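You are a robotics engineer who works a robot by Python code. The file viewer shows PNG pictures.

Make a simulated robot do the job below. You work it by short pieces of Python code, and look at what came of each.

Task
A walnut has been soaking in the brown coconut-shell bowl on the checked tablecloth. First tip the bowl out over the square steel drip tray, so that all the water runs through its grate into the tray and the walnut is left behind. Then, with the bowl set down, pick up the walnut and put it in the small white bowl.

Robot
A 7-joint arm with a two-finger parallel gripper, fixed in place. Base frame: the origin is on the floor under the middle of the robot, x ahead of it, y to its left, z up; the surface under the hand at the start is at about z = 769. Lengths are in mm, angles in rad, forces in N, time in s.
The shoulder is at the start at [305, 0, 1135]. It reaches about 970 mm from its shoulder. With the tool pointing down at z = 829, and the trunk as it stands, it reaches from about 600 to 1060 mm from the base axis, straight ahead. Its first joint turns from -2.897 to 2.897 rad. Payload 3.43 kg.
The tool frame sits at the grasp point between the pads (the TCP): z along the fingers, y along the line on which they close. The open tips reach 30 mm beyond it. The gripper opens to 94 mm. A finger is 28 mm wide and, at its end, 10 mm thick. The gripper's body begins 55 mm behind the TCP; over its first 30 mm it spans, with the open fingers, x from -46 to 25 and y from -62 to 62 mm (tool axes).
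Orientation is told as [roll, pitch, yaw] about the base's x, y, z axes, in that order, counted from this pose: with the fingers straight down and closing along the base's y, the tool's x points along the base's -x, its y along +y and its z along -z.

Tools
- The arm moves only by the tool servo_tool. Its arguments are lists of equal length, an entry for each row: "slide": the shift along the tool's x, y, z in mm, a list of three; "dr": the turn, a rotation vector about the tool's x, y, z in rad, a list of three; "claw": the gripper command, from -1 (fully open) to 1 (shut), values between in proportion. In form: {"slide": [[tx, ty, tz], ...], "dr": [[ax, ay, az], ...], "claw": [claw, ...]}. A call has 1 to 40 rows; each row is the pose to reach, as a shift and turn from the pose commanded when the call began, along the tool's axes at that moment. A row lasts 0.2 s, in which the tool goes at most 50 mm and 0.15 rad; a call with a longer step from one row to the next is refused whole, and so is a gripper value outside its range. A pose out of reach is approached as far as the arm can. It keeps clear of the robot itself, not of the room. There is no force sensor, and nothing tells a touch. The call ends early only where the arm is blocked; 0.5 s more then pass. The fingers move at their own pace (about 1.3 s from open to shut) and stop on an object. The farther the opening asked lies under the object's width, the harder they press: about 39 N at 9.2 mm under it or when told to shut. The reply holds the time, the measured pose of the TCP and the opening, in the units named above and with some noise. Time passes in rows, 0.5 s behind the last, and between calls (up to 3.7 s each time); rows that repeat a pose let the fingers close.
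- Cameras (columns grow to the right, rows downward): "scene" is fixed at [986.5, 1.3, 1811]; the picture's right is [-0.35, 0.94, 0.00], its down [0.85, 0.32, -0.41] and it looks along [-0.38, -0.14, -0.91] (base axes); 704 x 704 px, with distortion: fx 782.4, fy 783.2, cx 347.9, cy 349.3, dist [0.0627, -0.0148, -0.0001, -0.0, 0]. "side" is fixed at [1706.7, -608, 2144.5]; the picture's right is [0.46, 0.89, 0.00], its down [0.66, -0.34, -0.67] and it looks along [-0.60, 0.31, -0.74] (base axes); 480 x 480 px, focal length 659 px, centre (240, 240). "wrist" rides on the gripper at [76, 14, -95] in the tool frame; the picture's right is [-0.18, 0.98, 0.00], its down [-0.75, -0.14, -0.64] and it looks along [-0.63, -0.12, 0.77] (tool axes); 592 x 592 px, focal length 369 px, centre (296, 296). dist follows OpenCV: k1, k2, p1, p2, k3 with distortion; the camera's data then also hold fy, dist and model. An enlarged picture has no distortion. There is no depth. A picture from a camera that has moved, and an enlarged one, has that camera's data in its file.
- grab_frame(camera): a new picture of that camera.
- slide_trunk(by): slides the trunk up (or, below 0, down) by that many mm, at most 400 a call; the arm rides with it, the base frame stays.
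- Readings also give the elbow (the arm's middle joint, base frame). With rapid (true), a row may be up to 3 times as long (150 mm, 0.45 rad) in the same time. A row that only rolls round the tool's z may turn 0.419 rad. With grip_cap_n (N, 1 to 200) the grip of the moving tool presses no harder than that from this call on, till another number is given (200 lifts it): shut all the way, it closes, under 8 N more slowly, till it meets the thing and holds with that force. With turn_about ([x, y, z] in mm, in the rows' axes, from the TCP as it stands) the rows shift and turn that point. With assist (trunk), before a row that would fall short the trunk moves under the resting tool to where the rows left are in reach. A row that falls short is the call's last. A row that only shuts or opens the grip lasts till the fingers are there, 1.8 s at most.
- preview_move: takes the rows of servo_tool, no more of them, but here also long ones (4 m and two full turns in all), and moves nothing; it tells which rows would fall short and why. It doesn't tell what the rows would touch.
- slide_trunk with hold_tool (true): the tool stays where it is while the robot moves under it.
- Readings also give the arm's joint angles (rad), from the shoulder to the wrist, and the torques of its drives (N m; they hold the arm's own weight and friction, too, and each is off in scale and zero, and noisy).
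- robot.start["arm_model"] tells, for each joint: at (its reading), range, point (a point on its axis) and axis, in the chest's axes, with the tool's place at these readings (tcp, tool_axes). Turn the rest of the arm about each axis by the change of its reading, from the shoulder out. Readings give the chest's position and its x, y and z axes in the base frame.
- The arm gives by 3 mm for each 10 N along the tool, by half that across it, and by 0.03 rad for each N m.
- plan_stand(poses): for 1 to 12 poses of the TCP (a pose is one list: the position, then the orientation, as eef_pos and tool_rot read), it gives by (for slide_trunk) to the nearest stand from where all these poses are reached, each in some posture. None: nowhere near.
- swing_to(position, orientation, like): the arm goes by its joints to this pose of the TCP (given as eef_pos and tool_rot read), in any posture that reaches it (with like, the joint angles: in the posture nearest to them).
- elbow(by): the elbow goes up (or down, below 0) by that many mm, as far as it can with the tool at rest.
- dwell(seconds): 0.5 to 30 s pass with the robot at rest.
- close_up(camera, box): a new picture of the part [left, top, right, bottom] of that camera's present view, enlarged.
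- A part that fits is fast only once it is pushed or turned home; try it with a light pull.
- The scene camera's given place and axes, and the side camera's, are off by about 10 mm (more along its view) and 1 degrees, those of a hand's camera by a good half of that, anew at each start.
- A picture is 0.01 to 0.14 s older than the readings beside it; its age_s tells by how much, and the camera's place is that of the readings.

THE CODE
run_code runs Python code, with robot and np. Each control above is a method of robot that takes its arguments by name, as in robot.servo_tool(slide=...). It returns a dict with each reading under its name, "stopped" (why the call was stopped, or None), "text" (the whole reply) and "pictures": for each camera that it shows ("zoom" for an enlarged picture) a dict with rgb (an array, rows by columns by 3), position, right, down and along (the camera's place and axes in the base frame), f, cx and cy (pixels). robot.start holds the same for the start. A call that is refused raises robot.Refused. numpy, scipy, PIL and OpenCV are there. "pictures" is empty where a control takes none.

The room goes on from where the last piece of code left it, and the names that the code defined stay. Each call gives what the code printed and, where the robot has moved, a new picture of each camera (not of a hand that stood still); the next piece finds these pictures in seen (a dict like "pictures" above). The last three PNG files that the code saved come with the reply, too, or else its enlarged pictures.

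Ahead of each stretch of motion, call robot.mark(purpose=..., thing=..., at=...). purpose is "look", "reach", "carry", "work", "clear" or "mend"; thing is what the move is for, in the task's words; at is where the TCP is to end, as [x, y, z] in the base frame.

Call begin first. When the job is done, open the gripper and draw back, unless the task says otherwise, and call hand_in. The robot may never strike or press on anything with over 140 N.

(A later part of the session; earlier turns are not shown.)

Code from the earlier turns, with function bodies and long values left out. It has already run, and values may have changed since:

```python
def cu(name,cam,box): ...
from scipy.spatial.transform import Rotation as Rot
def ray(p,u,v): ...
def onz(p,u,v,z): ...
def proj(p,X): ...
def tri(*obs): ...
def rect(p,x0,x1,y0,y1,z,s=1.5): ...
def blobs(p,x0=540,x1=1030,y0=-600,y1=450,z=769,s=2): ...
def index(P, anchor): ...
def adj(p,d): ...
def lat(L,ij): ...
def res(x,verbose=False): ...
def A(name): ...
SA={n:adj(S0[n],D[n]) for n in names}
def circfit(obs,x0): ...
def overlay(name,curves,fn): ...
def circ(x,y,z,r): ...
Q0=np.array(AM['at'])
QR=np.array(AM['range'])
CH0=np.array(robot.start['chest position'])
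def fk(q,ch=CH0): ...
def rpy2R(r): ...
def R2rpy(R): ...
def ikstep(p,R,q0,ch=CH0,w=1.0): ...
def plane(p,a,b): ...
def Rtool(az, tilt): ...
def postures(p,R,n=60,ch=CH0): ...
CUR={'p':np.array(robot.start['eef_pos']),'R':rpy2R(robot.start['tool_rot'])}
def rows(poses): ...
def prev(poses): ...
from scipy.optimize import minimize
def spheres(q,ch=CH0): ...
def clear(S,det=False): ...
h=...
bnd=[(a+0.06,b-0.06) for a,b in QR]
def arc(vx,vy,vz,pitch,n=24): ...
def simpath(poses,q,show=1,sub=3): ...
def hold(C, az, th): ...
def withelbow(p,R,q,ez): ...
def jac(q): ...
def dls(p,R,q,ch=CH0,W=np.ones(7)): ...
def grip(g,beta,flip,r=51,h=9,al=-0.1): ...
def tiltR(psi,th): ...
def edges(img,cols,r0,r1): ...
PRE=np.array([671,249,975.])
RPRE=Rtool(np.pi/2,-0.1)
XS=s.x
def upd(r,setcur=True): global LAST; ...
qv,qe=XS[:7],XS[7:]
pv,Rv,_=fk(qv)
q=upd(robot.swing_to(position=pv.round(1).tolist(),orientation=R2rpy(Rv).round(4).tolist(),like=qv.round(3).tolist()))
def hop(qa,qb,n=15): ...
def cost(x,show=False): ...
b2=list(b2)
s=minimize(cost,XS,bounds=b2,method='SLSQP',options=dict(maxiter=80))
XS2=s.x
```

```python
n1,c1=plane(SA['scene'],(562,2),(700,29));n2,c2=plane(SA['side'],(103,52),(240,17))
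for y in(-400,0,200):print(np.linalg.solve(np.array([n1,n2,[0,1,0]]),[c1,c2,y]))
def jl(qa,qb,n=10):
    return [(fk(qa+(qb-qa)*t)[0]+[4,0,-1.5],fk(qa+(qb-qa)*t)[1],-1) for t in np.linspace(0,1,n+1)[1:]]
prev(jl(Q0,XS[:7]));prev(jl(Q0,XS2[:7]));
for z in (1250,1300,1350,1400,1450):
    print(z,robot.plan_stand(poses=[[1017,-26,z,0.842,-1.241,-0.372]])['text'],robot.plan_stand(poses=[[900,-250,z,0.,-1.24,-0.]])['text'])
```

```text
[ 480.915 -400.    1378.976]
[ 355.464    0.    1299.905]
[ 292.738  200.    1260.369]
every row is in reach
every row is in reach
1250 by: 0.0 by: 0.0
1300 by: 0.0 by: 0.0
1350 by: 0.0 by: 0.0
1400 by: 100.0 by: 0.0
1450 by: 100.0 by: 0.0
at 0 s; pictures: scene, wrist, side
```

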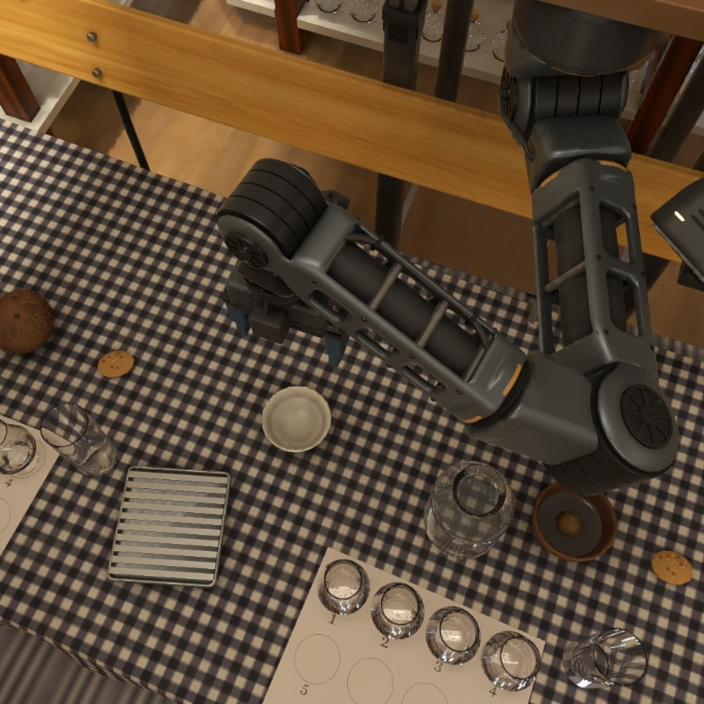

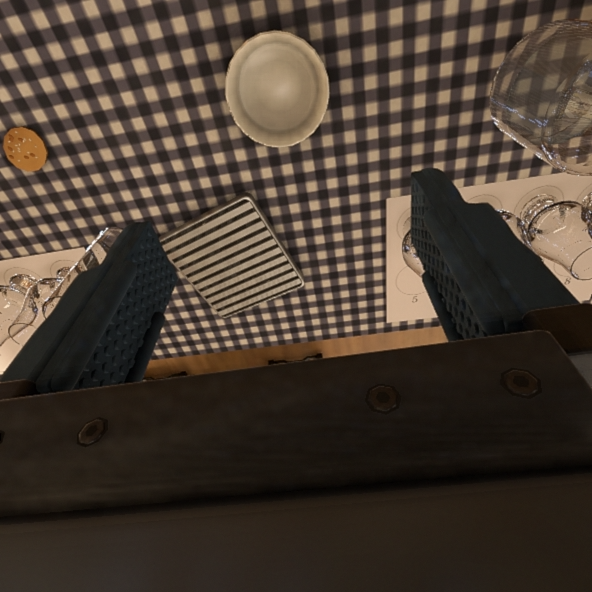

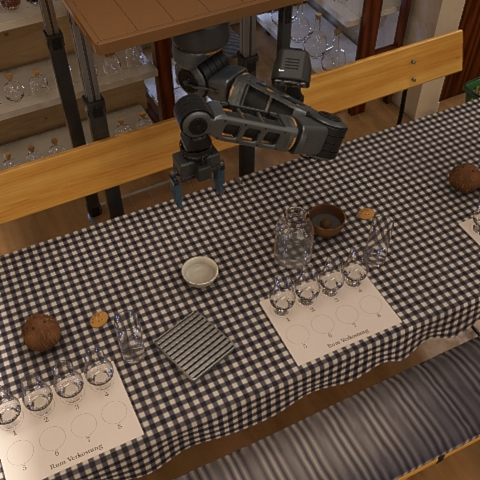

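```python
print({k:round(float(v),1) for k,v in hop(Q0,XS[:7]).items() if np.isscalar(v)})
def sim2(poses,q,show=1,ch=CH0,off=np.array([4,0,-1.5])):
    Q=[];pp,Rp,_=fk(q,ch)
    for k,(p,R,c) in enumerate(poses):
        p=np.array(p)-off;rv=Rot.from_matrix(Rp.T@R).as_rotvec();n=int(max(1,np.ceil(np.linalg.norm(p-pp)/25),np.ceil(np.linalg.norm(rv)/0.08)))
        for t in np.linspace(0,1,n+1)[1:]:q,e=dls(pp+(p-pp)*t,Rp@Rot.from_rotvec(rv*t).as_matrix(),q,ch)
        pp,Rp=p,R;Q.append(q)
        if show and (k%show==0 or k==len(poses)-1):
            cl=clear(spheres(q,ch)[:-1],True);m=min(cl,key=cl.get)
            print(k+1,np.round(p),q.round(2),'e %.1f'%e,fk(q,ch)[2][3].round(),m,round(cl[m]))
    return np.array(Q)
for X in (XS,XS2):
    P_=jl(Q0,X[:7])+jl(X[:7],X[7:]);prev(P_);sim2(P_,Q0,2)
```

```text
{'dev': 170.4, 'dev2': 208.5, 'sink': 0.0, 'len': 527.8, 'rot': 2.2, 'clr': 80.9, 'wz': 1402.1}
would fall short: row 12, 13, 14, 15, 16, 17, 18, 19, 20 (row 12: the arm would meet the robot's body; short by 32.0 mm and 0.035 rad; another posture of the arm reaches the last pose; with assist the robot looks for a place from which the rows are in reach)
1 [ 709. -235. 1133.] [-0.37  1.57  1.01  2.09 -1.57 -1.91 -1.55] e 0.0 [ 691.  115. 1153.] carafe 143
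3 [ 775. -295. 1238.] [-0.32  1.65  0.95  2.02 -1.19 -1.67 -1.33] e 0.0 [ 692.   97. 1191.] carafe 181
5 [ 832. -287. 1317.] [-0.34  1.73  0.97  1.95 -0.89 -1.57 -1.32] e 0.0 [ 685.  102. 1222.] carafe 212
7 [ 879. -237. 1322.] [-0.38  1.8   1.06  1.88 -0.76 -1.67 -1.36] e 0.0 [ 677.  111. 1243.] carafe 234
9 [ 894. -185. 1254.] [-0.37  1.83  1.21  1.81 -0.83 -1.92 -1.35] e 0.0 [ 677.  105. 1250.] carafe 240
11 [ 888.  -87. 1217.] [-0.49  1.81  1.23  1.8  -0.98 -2.07 -1.25] e 0.0 [ 662.  152. 1244.] carafe 238
13 [ 870.   59. 1205.] [-0.79  1.75  1.14  1.86 -1.08 -2.07 -1.11] e 0.0 [ 606.  254. 1222.] carafe 255
15 [ 823.  172. 1157.] [-1.04  1.63  1.09  1.92 -1.2  -2.06 -0.96] e 0.0 [ 536.  329. 1176.] carafe 251
17 [ 762.  239. 1087.] [-1.25  1.47  1.09  1.98 -1.32 -2.06 -0.8 ] e 0.0 [ 464.  371. 1113.] carafe 200
19 [ 700.  257. 1011.] [-1.41  1.3   1.13  2.04 -1.45 -2.05 -0.62] e 0.0 [ 402.  381. 1042.] carafe 152
20 [671. 249. 975.] [-1.47  1.2   1.15  2.07 -1.51 -2.05 -0.52] e 0.0 [ 376.  377. 1005.] carafe 130
would fall short: row 12, 13, 14, 15, 16, 17, 18, 19, 20 (row 12: the arm would meet the robot's body; short by 48.0 mm and 0.07 rad; another posture of the arm reaches the last pose; with assist the robot looks for a place from which the rows are in reach)
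1 [ 724. -224. 1141.] [-0.39  1.57  1.    2.04 -1.59 -1.91 -1.56] e 0.0 [ 688.  123. 1156.] carafe 146
3 [ 826. -258. 1266.] [-0.37  1.68  0.92  1.87 -1.22 -1.67 -1.3 ] e 0.0 [ 686.  114. 1203.] carafe 193
5 [ 907. -224. 1386.] [-0.4   1.8   0.91  1.71 -0.92 -1.48 -1.17] e 0.0 [ 672.  123. 1249.] carafe 239
7 [ 966. -144. 1454.] [-0.45  1.91  0.97  1.54 -0.71 -1.43 -1.11] e 0.0 [ 653.  135. 1288.] carafe 269
9 [1005.  -59. 1460.] [-0.48  2.    1.12  1.37 -0.62 -1.52 -1.  ] e 0.0 [ 639.  135. 1317.] carafe 290
11 [ 993.   39. 1445.] [-0.6   2.03  1.17  1.37 -0.68 -1.64 -0.85] e 0.0 [ 615.  171. 1329.] carafe 301
13 [ 938.  166. 1400.] [-0.87  1.96  1.07  1.52 -0.82 -1.74 -0.77] e 0.0 [ 564.  258. 1307.] carafe 310
15 [ 875.  261. 1300.] [-1.1   1.81  1.03  1.68 -0.99 -1.83 -0.69] e 0.0 [ 509.  329. 1251.] carafe 314
17 [ 802.  302. 1167.] [-1.27  1.61  1.05  1.83 -1.19 -1.92 -0.61] e 0.0 [ 454.  374. 1169.] tall 277
19 [ 718.  281. 1034.] [-1.41  1.37  1.12  1.98 -1.41 -1.99 -0.55] e 0.0 [ 400.  388. 1069.] tall 176
20 [673. 249. 978.] [-1.48  1.23  1.18  2.06 -1.53 -2.02 -0.52] e 0.0 [ 374.  381. 1016.] carafe 132
at 0 s; pictures: scene, wrist, side
```

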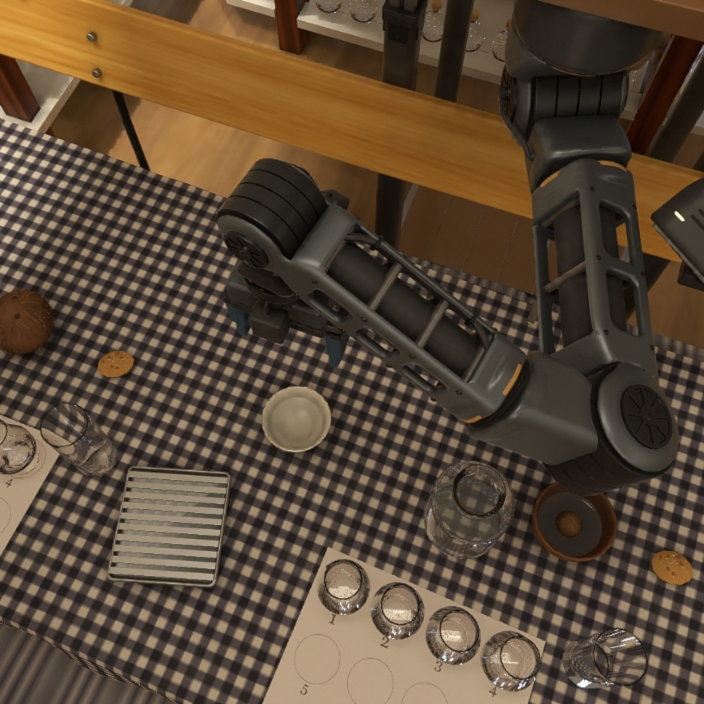

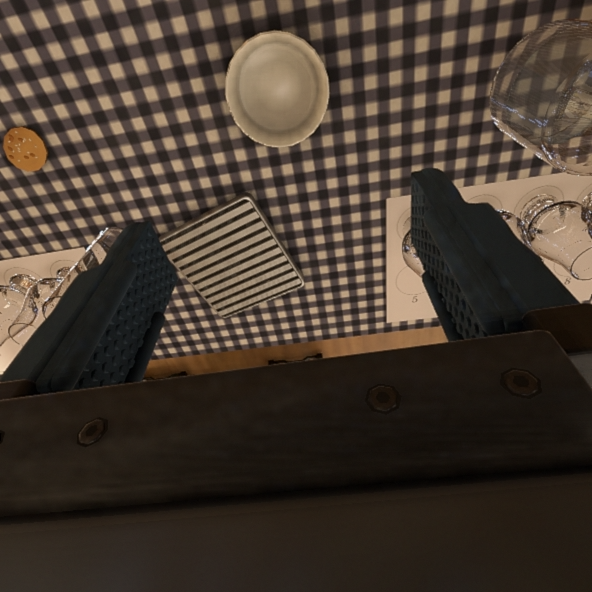

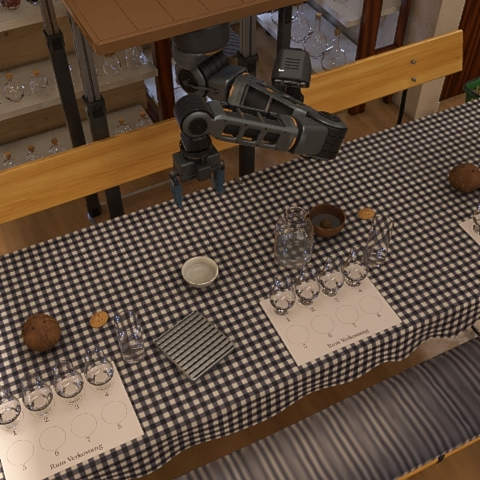

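```python
def cost(x,show=False):
    qv,qe=x[:7],x[7:]
    h1=hop(Q0,qv,9);h2=hop(qv,qe,9);p,R,P=fk(qe)
    c=h1['len']+h2['len']+120*(h1['rot']+h2['rot'])
    c+=np.linalg.norm(p-PRE)**2+1e5*Rot.from_matrix(R.T@RPRE).magnitude()**2
    for h in(h1,h2):c+=0.3*max(0,80-h['clr'])**2+1*max(0,h['dev2']-175)**2+0.3*max(0,h['sink']-25)**2
    c+=0.05*max(0,1170-P[3][2])**2
    if show:
        for h in(h1,h2):print({k:round(float(v),1) for k,v in h.items() if np.isscalar(v)});print(np.c_[h['P'],h['E']].round(0)[::2])
        print(qv,R2rpy(fk(qv)[1]),qe,p)
    return c
C=[]
for lim in(-1.92,-1.75):
    b2=list(bnd*2);b2[5]=(lim,1)
    s=minimize(cost,XS,bounds=b2,method='SLSQP',options=dict(maxiter=100))
    print(cost(s.x,True));C.append(s.x)
```

```text
{'dev': 149.7, 'dev2': 175.5, 'sink': 0.0, 'len': 501.4, 'rot': 1.9, 'clr': 78.4, 'wz': 1402.4}
[[ 668. -184. 1093.  684.  137. 1138.]
 [ 773. -268. 1198.  703.   57. 1112.]
 [ 861. -266. 1295.  704.  -23. 1084.]
 [ 928. -205. 1306.  687.  -99. 1054.]
 [ 949. -143. 1232.  654. -168. 1022.]]
{'dev': 171.2, 'dev2': 175.2, 'sink': 0.0, 'len': 676.6, 'rot': 1.2, 'clr': 105.8, 'wz': 1384.3}
[[ 949. -143. 1232.  654. -168. 1022.]
 [ 922.   46. 1253.  673. -147. 1062.]
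 [ 853.  195. 1196.  686. -126. 1097.]
 [ 762.  266. 1089.  694. -106. 1130.]
 [ 671.  249.  976.  697.  -89. 1160.]]
[ 0.451  1.19  -0.045  1.624  0.794 -1.92   0.03 ] [ 0.379 -0.92   0.001] [ 0.319  1.624 -1.489  2.066  1.674 -1.715  1.753] [671.479 248.668 975.596]
1563.0705675614756
{'dev': 153.1, 'dev2': 176.5, 'sink': 0.0, 'len': 533.4, 'rot': 2.1, 'clr': 78.9, 'wz': 1405.5}
[[ 668. -184. 1093.  684.  137. 1138.]
 [ 778. -271. 1201.  703.   62. 1115.]
 [ 871. -265. 1311.  705.  -13. 1089.]
 [ 940. -192. 1342.  692.  -86. 1062.]
 [ 964. -115. 1286.  664. -152. 1033.]]
{'dev': 172.7, 'dev2': 176.2, 'sink': 0.0, 'len': 691.5, 'rot': 1.5, 'clr': 105.8, 'wz': 1396.2}
[[ 964. -115. 1286.  664. -152. 1033.]
 [ 923.   75. 1291.  679. -134. 1068.]
 [ 848.  218. 1217.  689. -116. 1099.]
 [ 759.  277. 1096.  695. -100. 1126.]
 [ 672.  249.  976.  698.  -88. 1151.]]
[ 0.398  1.218  0.001  1.618  0.838 -1.75   0.06 ] [ 0.648 -1.092 -0.199] [ 0.316  1.599 -1.47   2.065  1.662 -1.744  1.755] [671.719 248.649 976.03 ]
1682.7465495968586
at 0 s; pictures: none, as the robot has not moved
```

```python
robot.mark(purpose='reach',thing='brown coconut-shell bowl',at=PRE.tolist())
done=False
for X in (C[1],C[0]):
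    qv,qe=X[:7],X[7:];pv,Rv,_=fk(qv)
    try:
        q=upd(robot.swing_to(position=(pv+[3,0,-1]).round(1).tolist(),orientation=R2rpy(Rv).round(4).tolist(),like=qv.round(3).tolist()));done=True;break
    except robot.Refused as e: print('refused',e)
if done:
    h=hop(q,qe);print({k:round(float(v),1) for k,v in h.items() if np.isscalar(v)})
    if h['clr']>65 and h['dev2']<198 and not LAST['stopped']:
        q=upd(robot.swing_to(position=PRE.tolist(),orientation=R2rpy(RPRE).round(4).tolist(),like=qe.round(3).tolist()))
```

```text
{'stopped': None, 't': 2.9, 'eef_pos': [967.1, -116.0, 1284.8], 'tool_rot': [0.646, -1.094, -0.199], 'width': 94.0, 'joint angles': [-0.426, 1.993, 1.424, 1.62, -0.791, -1.784, -1.23], 'elbow': [651.9, 117.6, 1304.5], 'chest position': [305.2, 0.2, 1133.8]}
{'dev': 484.1, 'dev2': 525.4, 'sink': 0.0, 'len': 1457.9, 'rot': 3.2, 'clr': 105.8, 'wz': 1600.5}
at 3 s; pictures: scene, wrist, side
```

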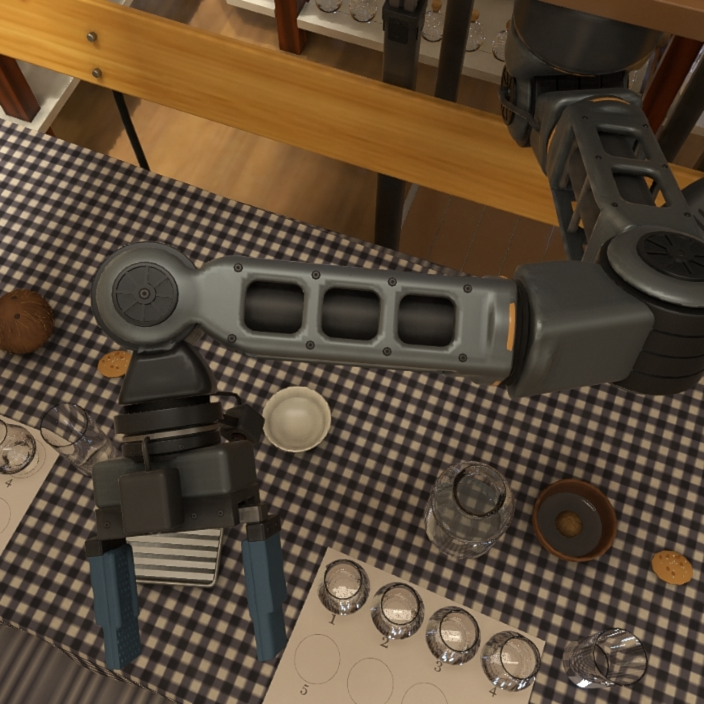

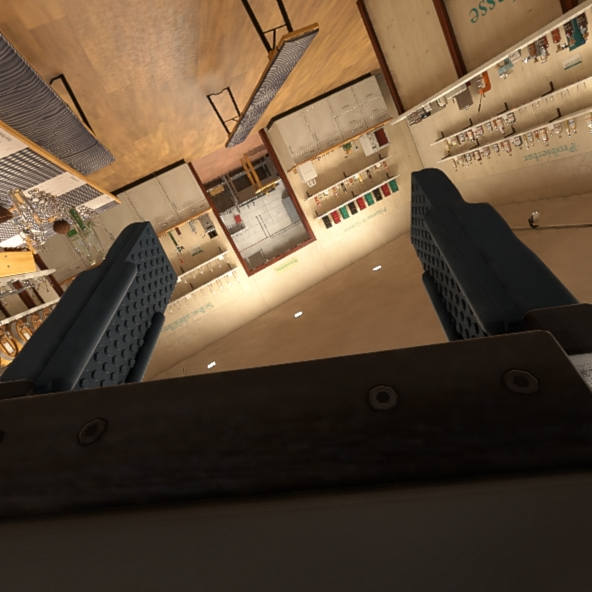

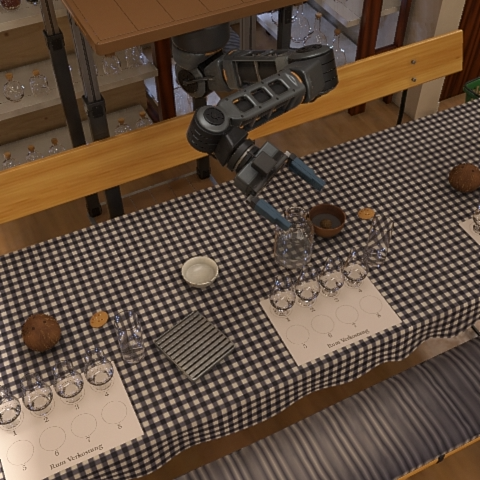

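```python
def selfmotion(q,sgn,n=60,step=0.06,ch=CH0):
    p,R,_=fk(q,ch);out=[q];nprev=None
    for _ in range(n):
        J=jac(q)[2];nv=np.linalg.svd(J)[2][-1]
        if nprev is None:
            if (fk(q+1e-3*nv,ch)[2][3][2]-fk(q,ch)[2][3][2])*sgn<0:nv=-nv
        elif nv@nprev<0:nv=-nv
        nprev=nv;q,_=dls(p,R,q+step*nv,ch);out.append(q)
    return np.array(out)
SM=selfmotion(q,-1,40,0.12)
for qq in SM[::2]:print(qq.round(2),fk(qq)[2][3].round(),round(clear(spheres(qq))))
cu('sc_bowl2','scene',[510,455,640,585]);
```

```text
[-0.43  1.99  1.42  1.62 -0.79 -1.78 -1.23] [ 652.  116. 1305.] 279
[-0.4   1.88  1.31  1.62 -0.66 -1.87 -1.13] [ 668.  114. 1269.] 253
[-0.37  1.78  1.21  1.62 -0.52 -1.93 -1.03] [ 681.  107. 1233.] 223
[-0.33  1.69  1.1   1.62 -0.38 -1.98 -0.92] [ 692.   94. 1199.] 189
[-0.27  1.6   1.    1.62 -0.24 -2.02 -0.8 ] [ 699.   78. 1167.] 157
[-0.22  1.52  0.89  1.62 -0.09 -2.04 -0.68] [ 704.   57. 1138.] 128
[-0.15  1.45  0.78  1.62  0.06 -2.04 -0.56] [ 706.   34. 1112.] 102
[-0.08  1.38  0.67  1.62  0.2  -2.03 -0.44] [ 705.    8. 1089.] 80
[ 0.    1.33  0.55  1.62  0.34 -2.   -0.32] [ 702.  -21. 1070.] 64
[ 0.09  1.28  0.42  1.62  0.47 -1.95 -0.21] [ 696.  -52. 1054.] 60
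[ 0.19  1.25  0.29  1.62  0.6  -1.9  -0.11] [ 688.  -84. 1043.] 69
[ 0.29  1.23  0.15  1.62  0.72 -1.83 -0.02] [ 678. -117. 1035.] 89
[ 0.4   1.22  0.01  1.62  0.83 -1.75  0.06] [ 665. -151. 1033.] 117
[ 0.5   1.23 -0.14  1.62  0.94 -1.66  0.13] [ 649. -184. 1035.] 150
[ 0.61  1.25 -0.29  1.62  1.04 -1.57  0.19] [ 632. -217. 1043.] 161
[ 0.72  1.29 -0.43  1.62  1.14 -1.46  0.25] [ 613. -248. 1056.] 175
[ 0.82  1.34 -0.58  1.62  1.24 -1.35  0.29] [ 593. -276. 1074.] 199
[ 0.91  1.41 -0.71  1.62  1.33 -1.23  0.33] [ 571. -301. 1098.] 226
[ 0.99  1.49 -0.85  1.62  1.43 -1.1   0.36] [ 549. -321. 1127.] 253
[ 1.06  1.58 -0.97  1.62  1.54 -0.97  0.37] [ 528. -336. 1161.] 286
[ 1.12  1.68 -1.1   1.62  1.65 -0.84  0.37] [ 508. -344. 1197.] 322
sc_bowl2 (704, 704, 3) {'position': array([ 986.5,    1.3, 1811. ]), 'right': array([-0.352,  0.936,  0.   ]), 'down': array([ 0.855,  0.321, -0.408]), 'along': array([-0.382, -0.143, -0.913]), 'f': 4270.1, 'cx': -876.6, 'cy': -571.1, 'age_s': 0.063}
at 3 s; pictures: sc_bowl2.png
```

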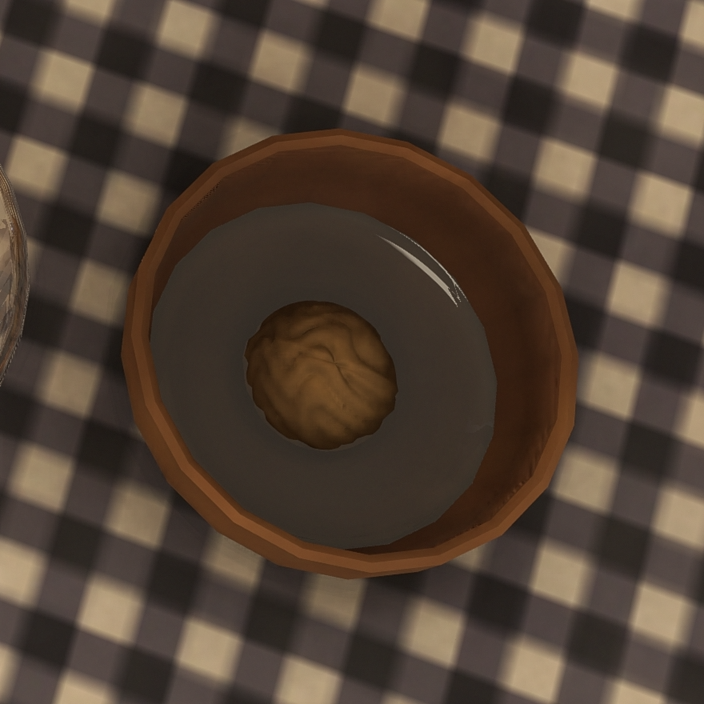

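```python
import io,contextlib
def jrows(qa,qb,n):
    off=CUR['p']-fk(q)[0]
    return [(fk(qa+(qb-qa)*t)[0]+off,fk(qa+(qb-qa)*t)[1],-1) for t in np.linspace(0,1,n+1)[1:]]
qq=q.copy();qq[6]=1.2;prev(jrows(q,qq,12))
qq=q.copy();qq[6]=0;q3=qq.copy();q3[5]=-2.0;prev(jrows(q,qq,6)+jrows(qq,q3,6))
p_,R_,_=fk(q);qd=Q0.copy()
for _ in range(5):qd,e=dls(p_,R_,qd)
print(qd)
```

```text
every row is in reach
every row is in reach
[-0.421  1.963  1.394  1.62  -0.757 -1.808 -1.205]
at 3 s; pictures: scene, wrist, side
```

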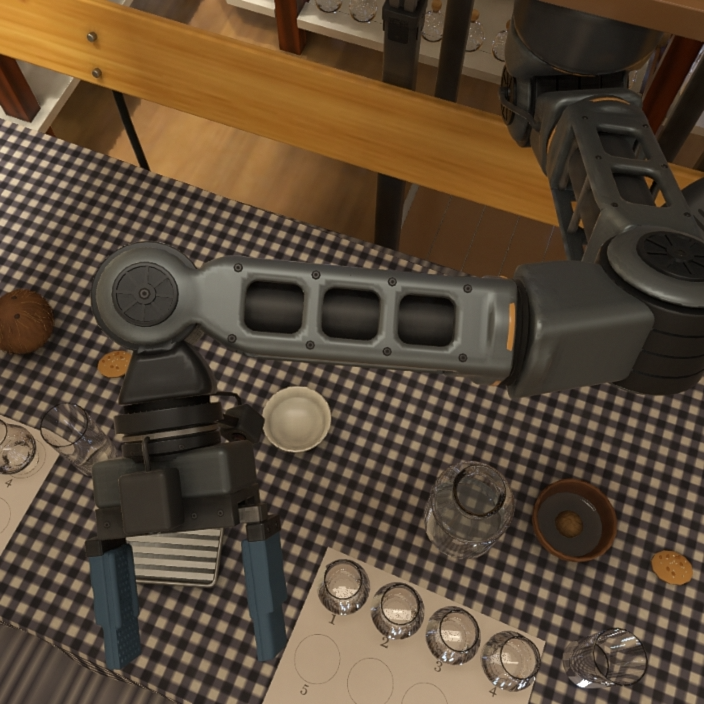

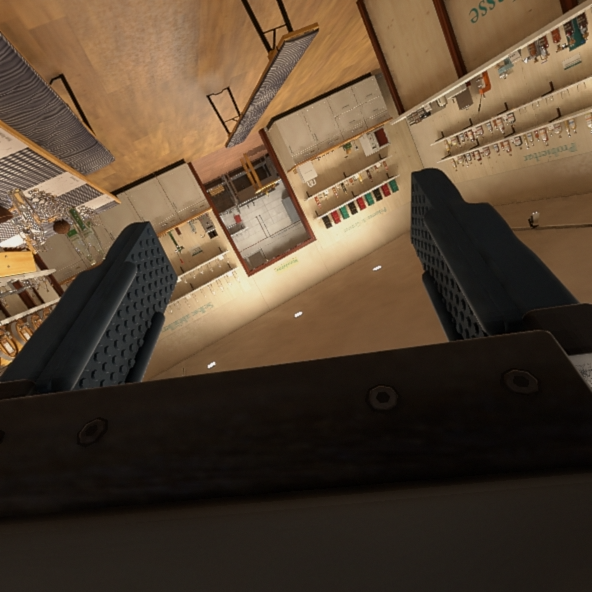

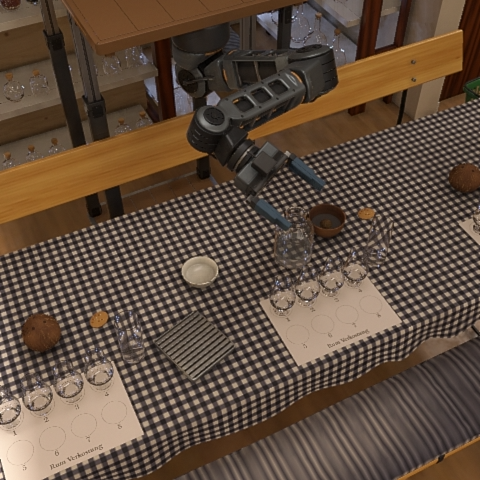

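```python
SM=selfmotion(q,-1,50,0.12)
for qq in SM[14::3]:print(qq.round(2),fk(qq)[2][3].round(),{k:round(float(v)) for k,v in hop(q,qq).items() if np.isscalar(v)})
qcur=q.copy()
def cost(x,lim,show=False):
    qv,qe=x[:7],x[7:]
    h1=hop(qcur,qv,9);h2=hop(qv,qe,9);p,R,P=fk(qe)
    c=h1['len']+h2['len']+120*(h1['rot']+h2['rot'])
    c+=np.linalg.norm(p-PRE)**2+1e5*Rot.from_matrix(R.T@RPRE).magnitude()**2
    for h in(h1,h2):c+=0.3*max(0,80-h['clr'])**2+1*max(0,h['dev2']-lim)**2+0.3*max(0,h['sink']-25)**2
    c+=0.02*max(0,1150-P[3][2])**2
    if show:
        for h in(h1,h2):print({k:round(float(v),1) for k,v in h.items() if np.isscalar(v)});print(np.c_[h['P'],h['E']].round(0)[::2])
        print(qv,R2rpy(fk(qv)[1]),qe,p)
    return c
b2=[(a+0.15,b-0.15) for a,b in QR]*2
s=minimize(cost,C[1],args=(140,),bounds=b2,method='SLSQP',options=dict(maxiter=100));cost(s.x,140,True);C2=s.x
```

```text
[-0.08  1.38  0.67  1.62  0.2  -2.03 -0.44] [ 705.    8. 1089.] {'dev': 62, 'dev2': 62, 'sink': 0, 'len': 129, 'rot': 0, 'clr': 80, 'wz': 1383}
[ 0.05  1.3   0.49  1.62  0.41 -1.98 -0.27] [ 700.  -36. 1062.] {'dev': 93, 'dev2': 93, 'sink': 0, 'len': 195, 'rot': 1, 'clr': 60, 'wz': 1398}
[ 0.19  1.25  0.29  1.62  0.6  -1.9  -0.11] [ 688.  -84. 1043.] {'dev': 131, 'dev2': 131, 'sink': 0, 'len': 278, 'rot': 1, 'clr': 69, 'wz': 1418}
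[ 0.34  1.22  0.08  1.62  0.78 -1.79  0.02] [ 671. -134. 1033.] {'dev': 176, 'dev2': 176, 'sink': 0, 'len': 377, 'rot': 1, 'clr': 102, 'wz': 1442}
[ 0.5   1.23 -0.14  1.62  0.94 -1.66  0.13] [ 649. -184. 1035.] {'dev': 226, 'dev2': 226, 'sink': 0, 'len': 493, 'rot': 1, 'clr': 141, 'wz': 1471}
[ 0.66  1.26 -0.36  1.62  1.09 -1.51  0.22] [ 623. -233. 1048.] {'dev': 280, 'dev2': 280, 'sink': 0, 'len': 625, 'rot': 2, 'clr': 167, 'wz': 1503}
[ 0.82  1.34 -0.58  1.62  1.24 -1.35  0.29] [ 593. -276. 1074.] {'dev': 339, 'dev2': 339, 'sink': 0, 'len': 775, 'rot': 2, 'clr': 199, 'wz': 1537}
[ 0.95  1.45 -0.78  1.62  1.38 -1.16  0.35] [ 560. -312. 1112.] {'dev': 402, 'dev2': 402, 'sink': 0, 'len': 943, 'rot': 2, 'clr': 238, 'wz': 1571}
[ 1.06  1.58 -0.97  1.62  1.54 -0.97  0.37] [ 528. -336. 1161.] {'dev': 467, 'dev2': 467, 'sink': 0, 'len': 1126, 'rot': 3, 'clr': 266, 'wz': 1605}
[ 1.15  1.73 -1.15  1.62  1.71 -0.78  0.36] [ 499. -345. 1215.] {'dev': 531, 'dev2': 531, 'sink': 0, 'len': 1318, 'rot': 3, 'clr': 276, 'wz': 1634}
[ 1.2   1.88 -1.31  1.62  1.91 -0.6   0.29] [ 476. -341. 1268.] {'dev': 589, 'dev2': 589, 'sink': 0, 'len': 1501, 'rot': 4, 'clr': 279, 'wz': 1658}
[ 1.23  2.01 -1.45  1.62  2.15 -0.47  0.16] [ 461. -327. 1312.] {'dev': 635, 'dev2': 635, 'sink': 0, 'len': 1655, 'rot': 4, 'clr': 279, 'wz': 1674}
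[ 1.24  2.12 -1.55  1.62  2.41 -0.38 -0.02] [ 453. -312. 1345.] {'dev': 669, 'dev2': 669, 'sink': 0, 'len': 1770, 'rot': 4, 'clr': 279, 'wz': 1684}
{'dev': 136.7, 'dev2': 142.8, 'sink': 0.0, 'len': 429.3, 'rot': 1.3, 'clr': 80.0, 'wz': 1443.2}
[[ 964. -115. 1287.  652.  116. 1305.]
 [ 977. -116. 1386.  677.   98. 1256.]
 [ 977.  -45. 1439.  694.   78. 1204.]
 [ 969.   60. 1422.  704.   56. 1149.]
 [ 946.  157. 1342.  704.   35. 1090.]]
{'dev': 129.8, 'dev2': 143.2, 'sink': 0.0, 'len': 566.6, 'rot': 1.6, 'clr': 80.0, 'wz': 1439.9}
[[ 946.  157. 1342.  704.   35. 1090.]
 [ 872.  232. 1345.  707.    9. 1104.]
 [ 804.  299. 1264.  707.  -18. 1111.]
 [ 741.  312. 1125.  705.  -48. 1113.]
 [ 672.  249.  976.  699.  -83. 1111.]]
[-0.114  1.366  0.288  1.33   1.088 -1.857  0.273] [ 1.303 -0.743 -0.048] [ 0.304  1.493 -1.394  2.065  1.605 -1.857  1.761] [671.887 248.843 975.52 ]
at 3 s; pictures: none, as the robot has not moved
```

```python
def dlsl(p,R,q,ch=CH0,m=0.0):
    lo,hi=QR[:,0]+m,QR[:,1]-m
    for _ in range(15):
        P,Rt,J=jac(q);e=np.r_[p-P-ch,300*Rot.from_matrix(R@Rt.T).as_rotvec()]
        if np.abs(e).max()<0.1:break
        W=np.ones(7)
        for _ in range(2):
            Jw=J*W;dq=W*(Jw.T@np.linalg.solve(Jw@Jw.T+25*np.eye(6),e))
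            bad=((q<=lo+1e-6)&(dq<0))|((q>=hi-1e-6)&(dq>0))
            if not bad.any():break
            W[bad]=0
        q=np.clip(q+dq*min(1,0.2/np.abs(dq).max()),lo,hi)
    return q,np.linalg.norm(e)
def sim2(poses,q,show=1,ch=CH0,off=np.array([3,0,-1.5])):
    Q=[];pp,Rp,_=fk(q,ch)
    for k,(p,R,c) in enumerate(poses):
        p=np.array(p)-off;rv=Rot.from_matrix(Rp.T@R).as_rotvec();n=int(max(1,np.ceil(np.linalg.norm(p-pp)/25),np.ceil(np.linalg.norm(rv)/0.08)))
        for t in np.linspace(0,1,n+1)[1:]:q,e=dlsl(pp+(p-pp)*t,Rp@Rot.from_rotvec(rv*t).as_matrix(),q,ch)
        pp,Rp=p,R;Q.append(q)
        if show and (k%show==0 or k==len(poses)-1):
            cl=clear(spheres(q,ch)[:-1],True);m=min(cl,key=cl.get)
            print(k+1,np.round(p),q.round(2),'e %.1f'%e,fk(q,ch)[2][3].round(),m,round(cl[m]))
    return np.array(Q)
def spline(keys,n,ease=True,ts=None):
    # keys: (p,R,claw); smooth path through them
    from scipy.spatial.transform import RotationSpline,Slerp
    from scipy.interpolate import PchipInterpolator
    P=np.array([k[0] for k in keys],float);Rs=Rot.from_matrix([k[1] for k in keys])
    if ts is None:
        d=np.linalg.norm(np.diff(P,axis=0),axis=1)+150*(Rs[:-1].inv()*Rs[1:]).magnitude()+1e-3;ts=np.r_[0,np.cumsum(d)]
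    ts=np.array(ts,float)/ts[-1]
    s=np.linspace(0,1,n+1)[1:]
    if ease:s=0.4*s+0.6*(s*s*(3-2*s))
    f=PchipInterpolator(ts,P);rv=(Rs[0].inv()*Rs).as_rotvec();g=PchipInterpolator(ts,rv)
    return [(f(t),(Rs[0]*Rot.from_rotvec(g(t))).as_matrix(),float(np.clip(np.interp(t,ts,[k[2] for k in keys]),-1,1))) for t in np.clip(s,0,1)]
def todir(d,Rref):
    d=np.array(d,float);d/=np.linalg.norm(d);a=np.cross(Rref[:,2],d);s=np.linalg.norm(a)
    return Rot.from_rotvec(a/s*np.arctan2(s,Rref[:,2]@d)).as_matrix()@Rref
print(CUR['R'][:,2])
for W,d in [((830,-150,1370),(0.85,0.35,-0.35)),((860,-100,1350),(0.85,0.35,-0.4)),((870,-60,1360),(0.8,0.45,-0.35))]:
    R1=todir(d,CUR['R']);p1=np.array(W)+205*R1[:,2]
    q1=sim2([(p1,R1,-1)],q,1)[-1];SM=selfmotion(q1,-1,40,0.1)
    k=np.argmin([fk(x)[2][3][2] for x in SM]);print(' arc j6min',SM[:k,5].min(),'clr',min(clear(spheres(x)) for x in SM[:k]),SM[k],SM[k-2])
    sim2(spline([(p1,R1,-1),(PRE,RPRE,-1)],12,False),SM[k-2],2)
```

```text
[ 0.814  0.45  -0.366]
1 [1004.  -77. 1299.] [-0.52  1.96  1.39  1.57 -0.77 -1.58 -1.13] e 0.0 [ 643.  149. 1296.] carafe 276
 arc j6min -1.8506330081066178 clr 54.809886247901744 [ 0.267  1.25   0.018  1.569  0.609 -1.684  0.05 ] [ 0.179  1.256  0.138  1.569  0.515 -1.734 -0.03 ]
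1 [ 976.  -50. 1272.] [ 0.16  1.21  0.09  1.69  0.47 -1.87  0.04] e 0.0 [ 688.  -64. 1029.] carafe 46
3 [ 920.    4. 1218.] [ 0.33  1.15 -0.27  1.88  0.66 -2.    0.4 ] e 0.0 [ 670. -114. 1007.] carafe 72
5 [ 864.   59. 1164.] [ 0.54  1.25 -0.69  2.01  0.96 -2.01  0.84] e 0.0 [ 652. -179. 1036.] carafe 145
7 [ 808.  113. 1111.] [ 0.57  1.36 -0.94  2.09  1.18 -2.01  1.18] e 0.0 [ 656. -187. 1072.] carafe 170
9 [ 752.  167. 1057.] [ 0.49  1.42 -1.12  2.13  1.36 -2.01  1.46] e 0.1 [ 674. -157. 1090.] carafe 155
11 [ 696.  222. 1003.] [ 0.35  1.4  -1.25  2.1   1.49 -2.01  1.68] e 0.0 [ 691. -102. 1080.] carafe 109
12 [668. 249. 976.] [ 0.27  1.37 -1.3   2.07  1.54 -2.01  1.78] e 0.0 [ 696.  -69. 1064.] carafe 78
1 [1031.  -28. 1270.] [-0.58  1.91  1.39  1.53 -0.77 -1.49 -1.08] e 0.0 [ 640.  176. 1275.] carafe 267
 arc j6min -1.7732926813038357 clr 34.984624484590015 [ 0.168  1.225  0.016  1.532  0.507 -1.656  0.043] [ 0.082  1.231  0.139  1.532  0.413 -1.697 -0.039]
1 [1001.   -5. 1245.] [ 0.06  1.18  0.1   1.65  0.37 -1.83  0.03] e 0.0 [ 690.  -26. 1019.] carafe 18
3 [ 940.   41. 1196.] [ 0.22  1.12 -0.24  1.83  0.53 -2.    0.36] e 0.1 [676. -72. 995.] carafe 30
5 [ 880.   87. 1148.] [ 0.47  1.23 -0.7   1.96  0.89 -2.    0.83] e 0.0 [ 663. -152. 1028.] carafe 116
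7 [ 819.  133. 1099.] [ 0.51  1.34 -0.96  2.05  1.14 -2.01  1.17] e 0.0 [ 665. -168. 1066.] carafe 149
9 [ 759.  180. 1050.] [ 0.46  1.41 -1.13  2.09  1.34 -2.01  1.45] e 0.0 [ 678. -144. 1085.] carafe 142
11 [ 698.  226. 1001.] [ 0.34  1.4  -1.25  2.09  1.49 -2.01  1.68] e 0.0 [ 692.  -98. 1078.] carafe 105
12 [668. 249. 976.] [ 0.27  1.37 -1.3   2.07  1.54 -2.01  1.78] e 0.0 [ 696.  -69. 1064.] carafe 78
1 [1034.   34. 1288.] [-0.65  1.94  1.41  1.5  -0.75 -1.5  -1.05] e 0.0 [ 625.  194. 1286.] carafe 279
 arc j6min -1.758765173331785 clr 40.2236848369909 [ 0.085  1.253  0.031  1.499  0.55  -1.623  0.062] [-0.     1.26   0.155  1.499  0.456 -1.667 -0.018]
1 [1003.   52. 1262.] [-0.02  1.21  0.12  1.61  0.41 -1.8   0.05] e 0.0 [ 694.    3. 1030.] carafe 20
3 [ 942.   88. 1210.] [ 0.08  1.14 -0.15  1.8   0.5  -2.    0.33] e 0.1 [ 684.  -26. 1001.] carafe 2
5 [ 881.  124. 1158.] [ 0.37  1.22 -0.64  1.93  0.87 -2.    0.81] e 0.0 [ 674. -118. 1024.] carafe 83
7 [ 820.  159. 1106.] [ 0.45  1.33 -0.92  2.02  1.13 -2.01  1.16] e 0.0 [ 674. -144. 1061.] carafe 126
9 [ 759.  195. 1054.] [ 0.42  1.39 -1.11  2.07  1.33 -2.01  1.44] e 0.0 [ 683. -131. 1081.] carafe 130
11 [ 698.  231. 1002.] [ 0.33  1.39 -1.24  2.08  1.48 -2.01  1.68] e 0.0 [ 693.  -93. 1077.] carafe 101
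12 [668. 249. 976.] [ 0.27  1.37 -1.3   2.07  1.54 -2.01  1.78] e 0.0 [ 696.  -69. 1064.] carafe 78
at 3 s; pictures: none, as the robot has not moved
```

```python
print(fk(q)[2][5])
for W,d in [((815,-185,1385),(0.86,0.32,-0.36)),((820,-190,1385),(0.85,0.33,-0.3))]:
    R1=todir(d,CUR['R']);p1=np.array(W)+205*R1[:,2]
    q1=sim2([(p1,R1,-1)],q,1)[-1];SM=selfmotion(q1,-1,40,0.1)
    k=np.argmin([fk(x)[2][3][2] for x in SM]);print(' arc j6min',SM[:k,5].min(),'clr',min(clear(spheres(x)) for x in SM[:k]),SM[k],SM[k-2],fk(SM[k])[2][3])
    for kk in (k,k-2,k-4):sim2(spline([(p1,R1,-1),(PRE,RPRE,-1)],12,False),SM[kk],2);print()
```

```text
[ 796.631 -207.914 1362.015]
1 [ 991. -118. 1312.] [-0.45  1.98  1.37  1.56 -0.79 -1.62 -1.14] e 0.0 [ 649.  125. 1304.] carafe 279
 arc j6min -1.8918409693572404 clr 75.77076665371979 [ 0.327  1.281  0.03   1.557  0.631 -1.722  0.031] [ 0.241  1.288  0.148  1.557  0.532 -1.773 -0.048] [ 679.055 -128.657 1057.458]
1 [ 964.  -88. 1284.] [ 0.31  1.23 -0.02  1.68  0.6  -1.85  0.12] e 0.0 [ 678. -119. 1038.] carafe 92
3 [ 910.  -27. 1228.] [ 0.43  1.19 -0.31  1.88  0.73 -2.    0.43] e 0.0 [ 661. -149. 1019.] carafe 109
5 [ 856.   35. 1172.] [ 0.6   1.27 -0.69  2.03  1.01 -2.01  0.85] e 0.0 [ 643. -202. 1046.] white 164
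7 [ 803.   96. 1116.] [ 0.61  1.38 -0.94  2.11  1.22 -2.01  1.18] e 0.0 [ 649. -203. 1080.] carafe 189
9 [ 749.  157. 1060.] [ 0.51  1.43 -1.12  2.14  1.38 -2.01  1.47] e 0.0 [ 670. -167. 1096.] carafe 167
11 [ 695.  218. 1004.] [ 0.36  1.41 -1.25  2.11  1.5  -2.01  1.69] e 0.0 [ 691. -105. 1082.] carafe 112
12 [668. 249. 976.] [ 0.27  1.37 -1.3   2.07  1.54 -2.    1.78] e 0.0 [ 696.  -70. 1065.] carafe 78

1 [ 964.  -88. 1284.] [ 0.22  1.24  0.1   1.68  0.49 -1.9   0.03] e 0.0 [ 687.  -88. 1040.] carafe 70
3 [ 910.  -27. 1228.] [ 0.42  1.19 -0.31  1.88  0.73 -2.    0.43] e 0.0 [ 661. -149. 1019.] carafe 109
5 [ 856.   35. 1172.] [ 0.6   1.27 -0.69  2.03  1.01 -2.01  0.85] e 0.0 [ 643. -202. 1046.] white 164
7 [ 803.   96. 1116.] [ 0.61  1.38 -0.94  2.11  1.22 -2.01  1.18] e 0.0 [ 649. -203. 1080.] carafe 189
9 [ 749.  157. 1060.] [ 0.51  1.43 -1.12  2.14  1.38 -2.01  1.47] e 0.0 [ 670. -167. 1096.] carafe 167
11 [ 695.  218. 1004.] [ 0.36  1.41 -1.25  2.11  1.5  -2.01  1.69] e 0.0 [ 691. -105. 1082.] carafe 112
12 [668. 249. 976.] [ 0.27  1.37 -1.3   2.07  1.54 -2.    1.78] e 0.0 [ 696.  -70. 1065.] carafe 78

1 [ 964.  -88. 1284.] [ 0.13  1.25  0.22  1.68  0.39 -1.95 -0.06] e 0.0 [ 693.  -58. 1044.] carafe 55
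3 [ 910.  -27. 1228.] [ 0.42  1.19 -0.31  1.88  0.73 -2.    0.43] e 0.0 [ 661. -149. 1019.] carafe 109
5 [ 856.   35. 1172.] [ 0.6   1.27 -0.69  2.03  1.01 -2.01  0.85] e 0.0 [ 643. -202. 1046.] white 164
7 [ 803.   96. 1116.] [ 0.61  1.38 -0.94  2.11  1.22 -2.01  1.18] e 0.0 [ 649. -203. 1080.] carafe 189
9 [ 749.  157. 1060.] [ 0.51  1.43 -1.12  2.14  1.38 -2.01  1.47] e 0.0 [ 670. -167. 1096.] carafe 167
11 [ 695.  218. 1004.] [ 0.36  1.41 -1.25  2.11  1.5  -2.01  1.69] e 0.0 [ 691. -105. 1082.] carafe 112
12 [668. 249. 976.] [ 0.27  1.37 -1.3   2.07  1.54 -2.    1.78] e 0.0 [ 696.  -70. 1065.] carafe 78

1 [ 999. -120. 1322.] [-0.43  2.    1.4   1.53 -0.75 -1.6  -1.14] e 0.0 [ 649.  118. 1308.] carafe 282
 arc j6min -1.846969393988303 clr 79.3937133418512 [ 0.376  1.288 -0.03   1.532  0.706 -1.628  0.062] [ 0.289  1.29   0.091  1.532  0.612 -1.685 -0.013] [ 673.635 -144.906 1060.11 ]
1 [ 971.  -89. 1294.] [ 0.36  1.24 -0.08  1.66  0.67 -1.76  0.16] e 0.0 [ 672. -137. 1041.] carafe 109
3 [ 916.  -27. 1236.] [ 0.36  1.17 -0.22  1.87  0.67 -2.01  0.36] e 0.0 [ 668. -127. 1014.] carafe 87
5 [ 861.   34. 1178.] [ 0.58  1.26 -0.65  2.02  0.98 -2.01  0.81] e 0.0 [ 645. -194. 1040.] white 158
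7 [ 806.   95. 1121.] [ 0.61  1.37 -0.92  2.11  1.2  -2.01  1.17] e 0.0 [ 649. -202. 1077.] carafe 185
9 [ 751.  157. 1063.] [ 0.51  1.43 -1.11  2.14  1.37 -2.01  1.46] e 0.0 [ 670. -167. 1094.] carafe 166
11 [ 696.  218. 1005.] [ 0.36  1.41 -1.25  2.11  1.5  -2.01  1.69] e 0.0 [ 690. -105. 1082.] carafe 112
12 [668. 249. 976.] [ 0.27  1.37 -1.3   2.07  1.54 -2.01  1.78] e 0.0 [ 696.  -69. 1065.] carafe 78

1 [ 971.  -89. 1294.] [ 0.27  1.24  0.04  1.66  0.57 -1.82  0.07] e 0.0 [ 682. -106. 1041.] carafe 84
3 [ 916.  -27. 1236.] [ 0.36  1.17 -0.22  1.87  0.67 -2.    0.36] e 0.0 [ 668. -128. 1014.] carafe 88
5 [ 861.   34. 1178.] [ 0.58  1.26 -0.65  2.02  0.98 -2.01  0.81] e 0.0 [ 645. -194. 1040.] white 158
7 [ 806.   95. 1121.] [ 0.61  1.37 -0.92  2.11  1.2  -2.01  1.17] e 0.0 [ 649. -202. 1077.] carafe 185
9 [ 751.  157. 1063.] [ 0.51  1.43 -1.11  2.14  1.37 -2.01  1.46] e 0.0 [ 670. -167. 1094.] carafe 166
11 [ 696.  218. 1005.] [ 0.36  1.41 -1.25  2.11  1.5  -2.01  1.69] e 0.0 [ 690. -105. 1082.] carafe 112
12 [668. 249. 976.] [ 0.27  1.37 -1.3   2.07  1.54 -2.01  1.78] e 0.0 [ 696.  -69. 1065.] carafe 78

1 [ 971.  -89. 1294.] [ 0.18  1.25  0.16  1.66  0.47 -1.87 -0.01] e 0.0 [ 690.  -75. 1044.] carafe 64
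3 [ 916.  -27. 1236.] [ 0.36  1.17 -0.22  1.87  0.67 -2.    0.36] e 0.0 [ 668. -128. 1014.] carafe 88
5 [ 861.   34. 1178.] [ 0.58  1.26 -0.65  2.02  0.98 -2.01  0.81] e 0.0 [ 645. -194. 1040.] white 158
7 [ 806.   95. 1121.] [ 0.61  1.37 -0.92  2.11  1.2  -2.01  1.17] e 0.0 [ 649. -202. 1077.] carafe 185
9 [ 751.  157. 1063.] [ 0.51  1.43 -1.11  2.14  1.37 -2.01  1.46] e 0.0 [ 670. -167. 1094.] carafe 166
11 [ 696.  218. 1005.] [ 0.36  1.41 -1.25  2.11  1.5  -2.01  1.69] e 0.0 [ 690. -105. 1082.] carafe 112
12 [668. 249. 976.] [ 0.27  1.37 -1.3   2.07  1.54 -2.01  1.78] e 0.0 [ 696.  -69. 1065.] carafe 78
at 3 s; pictures: none, as the robot has not moved
```

```python
def go(poses,**kw):
    global q
    r=robot.servo_tool(**rows(poses),**kw);q=upd(r,False)
    CUR['p']=np.array(poses[-1][0],float);CUR['R']=poses[-1][1]
    e=np.array(r['eef_pos'])-CUR['p'];a=Rot.from_matrix(rpy2R(r['tool_rot'])@CUR['R'].T).as_rotvec()
    print('err',e,a)
    if r['stopped'] or np.linalg.norm(e)>6:print(r['text'])
    return r
CUR['p']=pv+[3,0,-1];CUR['R']=Rv
R1=todir((0.86,0.32,-0.35),CUR['R']);p1=np.array([818,-187,1385])+205*R1[:,2]
robot.mark(purpose='reach',thing='brown coconut-shell bowl',at=PRE.tolist())
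go(spline([(CUR['p'],CUR['R'],-1),(p1,R1,-1)],2))
r=robot.elbow(by=-260);q=upd(r,False);print(r['text'])
```

```text
{'stopped': None, 't': 3.6, 'eef_pos': [998.2, -119.2, 1312.2], 'tool_rot': [0.566, -1.13, -0.259], 'width': 94.0, 'joint angles': [-0.433, 1.944, 1.332, 1.543, -0.737, -1.641, -1.1], 'elbow': [655.4, 121.3, 1291.1], 'chest position': [307.6, 0.5, 1134.1]}
err [0.684 1.003 0.259] [-0.003  0.003 -0.002]
{'stopped': None, 't': 5.6, 'eef_pos': [998.7, -119.5, 1312.3], 'tool_rot': [0.571, -1.133, -0.262], 'width': 94.0, 'joint angles': [-0.171, 1.501, 0.756, 1.538, -0.079, -1.873, -0.56], 'elbow': [708.0, 42.2, 1131.7], 'chest position': [307.2, 0.5, 1131.1]}
t: 5.6
eef_pos: [998.7, -119.5, 1312.3]
tool_rot: [0.571, -1.133, -0.262]
width: 94.0
joint angles: [-0.171, 1.501, 0.756, 1.538, -0.079, -1.873, -0.56]
joint torques: [0.1, 25.74, -6.33, 2.37, 0.73, 0.78, -0.01]
elbow: [708.0, 42.2, 1131.7]
out of reach, approached as far as the arm can: row 1
trunk travel left (down, up): [-250.0, 240.0]
chest position: [307.2, 0.5, 1131.1]
chest axes: [[1.0, -0.0001, -0.0017], [0.0001, 1.0, -0.0001], [0.0017, 0.0001, 1.0]]
at 6 s; pictures: scene, wrist, side
```

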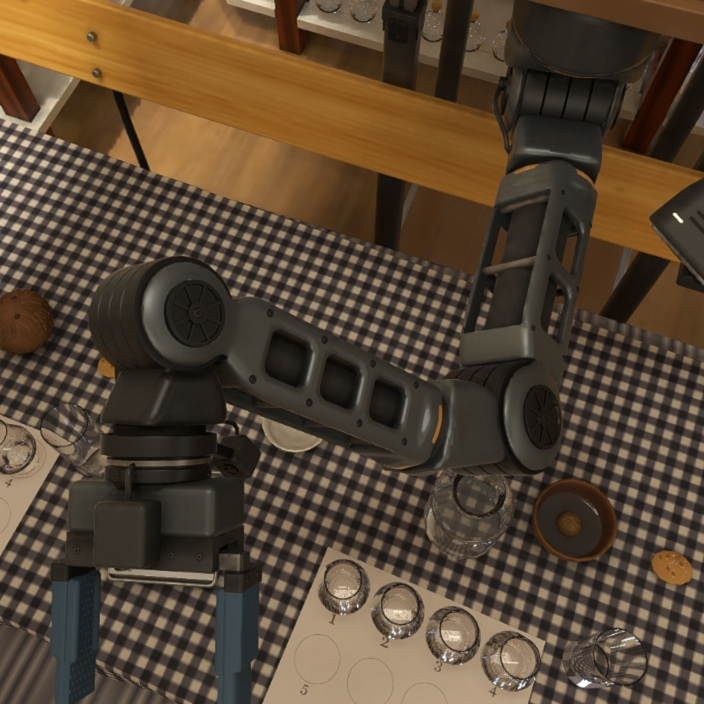

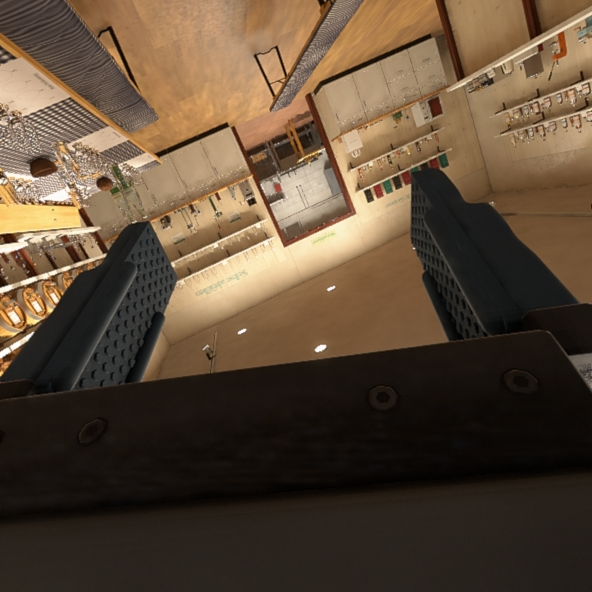

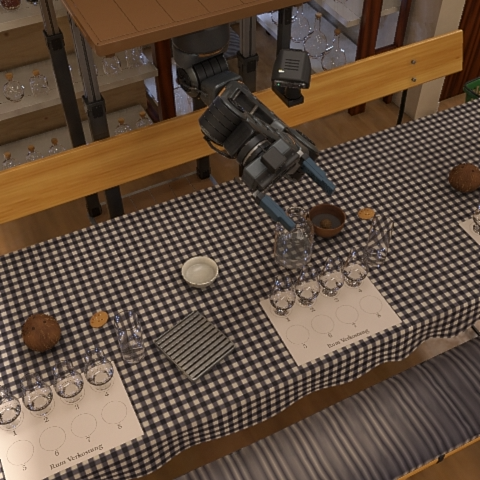

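```python
CH=np.array(LAST['chest position'])
SM=selfmotion(q,-1,16,0.1,CH)
for x in SM[::2]:print(x.round(2),fk(x,CH)[2][3].round())
P_=spline([(CUR['p'],CUR['R'],-1),(PRE,RPRE,-1)],16,False);prev(P_);sim2(P_,q,2,CH);
qq=q.copy();qq[6]=0.3;prev(jrows(q,qq,8))
qq=q.copy();qq[5]=-2.2;prev(jrows(q,qq,10))
```

```text
[-0.17  1.5   0.76  1.54 -0.08 -1.87 -0.56] [ 708.   43. 1133.]
[-0.11  1.45  0.65  1.54  0.04 -1.87 -0.46] [ 709.   20. 1114.]
[-0.04  1.4   0.55  1.54  0.15 -1.87 -0.37] [ 709.   -4. 1097.]
[ 0.03  1.36  0.44  1.54  0.26 -1.85 -0.27] [ 706.  -30. 1083.]
[ 0.11  1.33  0.33  1.54  0.37 -1.82 -0.18] [ 702.  -57. 1073.]
[ 0.19  1.31  0.22  1.54  0.47 -1.78 -0.1 ] [ 695.  -85. 1065.]
[ 0.28  1.3   0.1   1.54  0.57 -1.74 -0.02] [ 687. -113. 1061.]
[ 0.36  1.29 -0.02  1.54  0.67 -1.68  0.06] [ 678. -141. 1059.]
[ 0.45  1.3  -0.14  1.54  0.77 -1.62  0.13] [ 666. -169. 1062.]
every row is in reach
1 [ 974.  -97. 1292.] [-0.22  1.45  0.72  1.64 -0.13 -1.96 -0.54] e 0.0 [ 705.   62. 1114.] carafe 104
3 [ 933.  -51. 1250.] [-0.48  1.53  0.9   1.81 -0.58 -2.01 -0.8 ] e 0.0 [ 677.  159. 1141.] carafe 137
5 [ 892.   -5. 1208.] [-0.66  1.53  0.94  1.94 -0.84 -2.01 -0.9 ] e 0.0 [ 643.  223. 1138.] carafe 160
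7 [ 852.   41. 1166.] [-0.81  1.48  0.94  2.04 -1.04 -2.01 -0.93] e 0.1 [ 605.  272. 1117.] carafe 180
9 [ 811.   87. 1124.] [-0.96  1.41  0.94  2.11 -1.2  -2.01 -0.9 ] e 0.0 [ 560.  312. 1089.] carafe 205
11 [ 770.  134. 1082.] [-1.12  1.34  0.97  2.14 -1.33 -2.01 -0.84] e 0.0 [ 508.  343. 1060.] carafe 185
13 [ 729.  180. 1040.] [-1.27  1.28  1.03  2.14 -1.44 -2.01 -0.73] e 0.0 [ 452.  365. 1036.] carafe 151
15 [688. 226. 998.] [-1.43  1.25  1.13  2.11 -1.52 -2.01 -0.6 ] e 0.0 [ 395.  379. 1021.] carafe 132
16 [668. 249. 976.] [-1.5   1.25  1.19  2.08 -1.55 -2.01 -0.53] e 0.0 [ 368.  383. 1018.] carafe 132
every row is in reach
every row is in reach
at 6 s; pictures: scene, wrist, side
```

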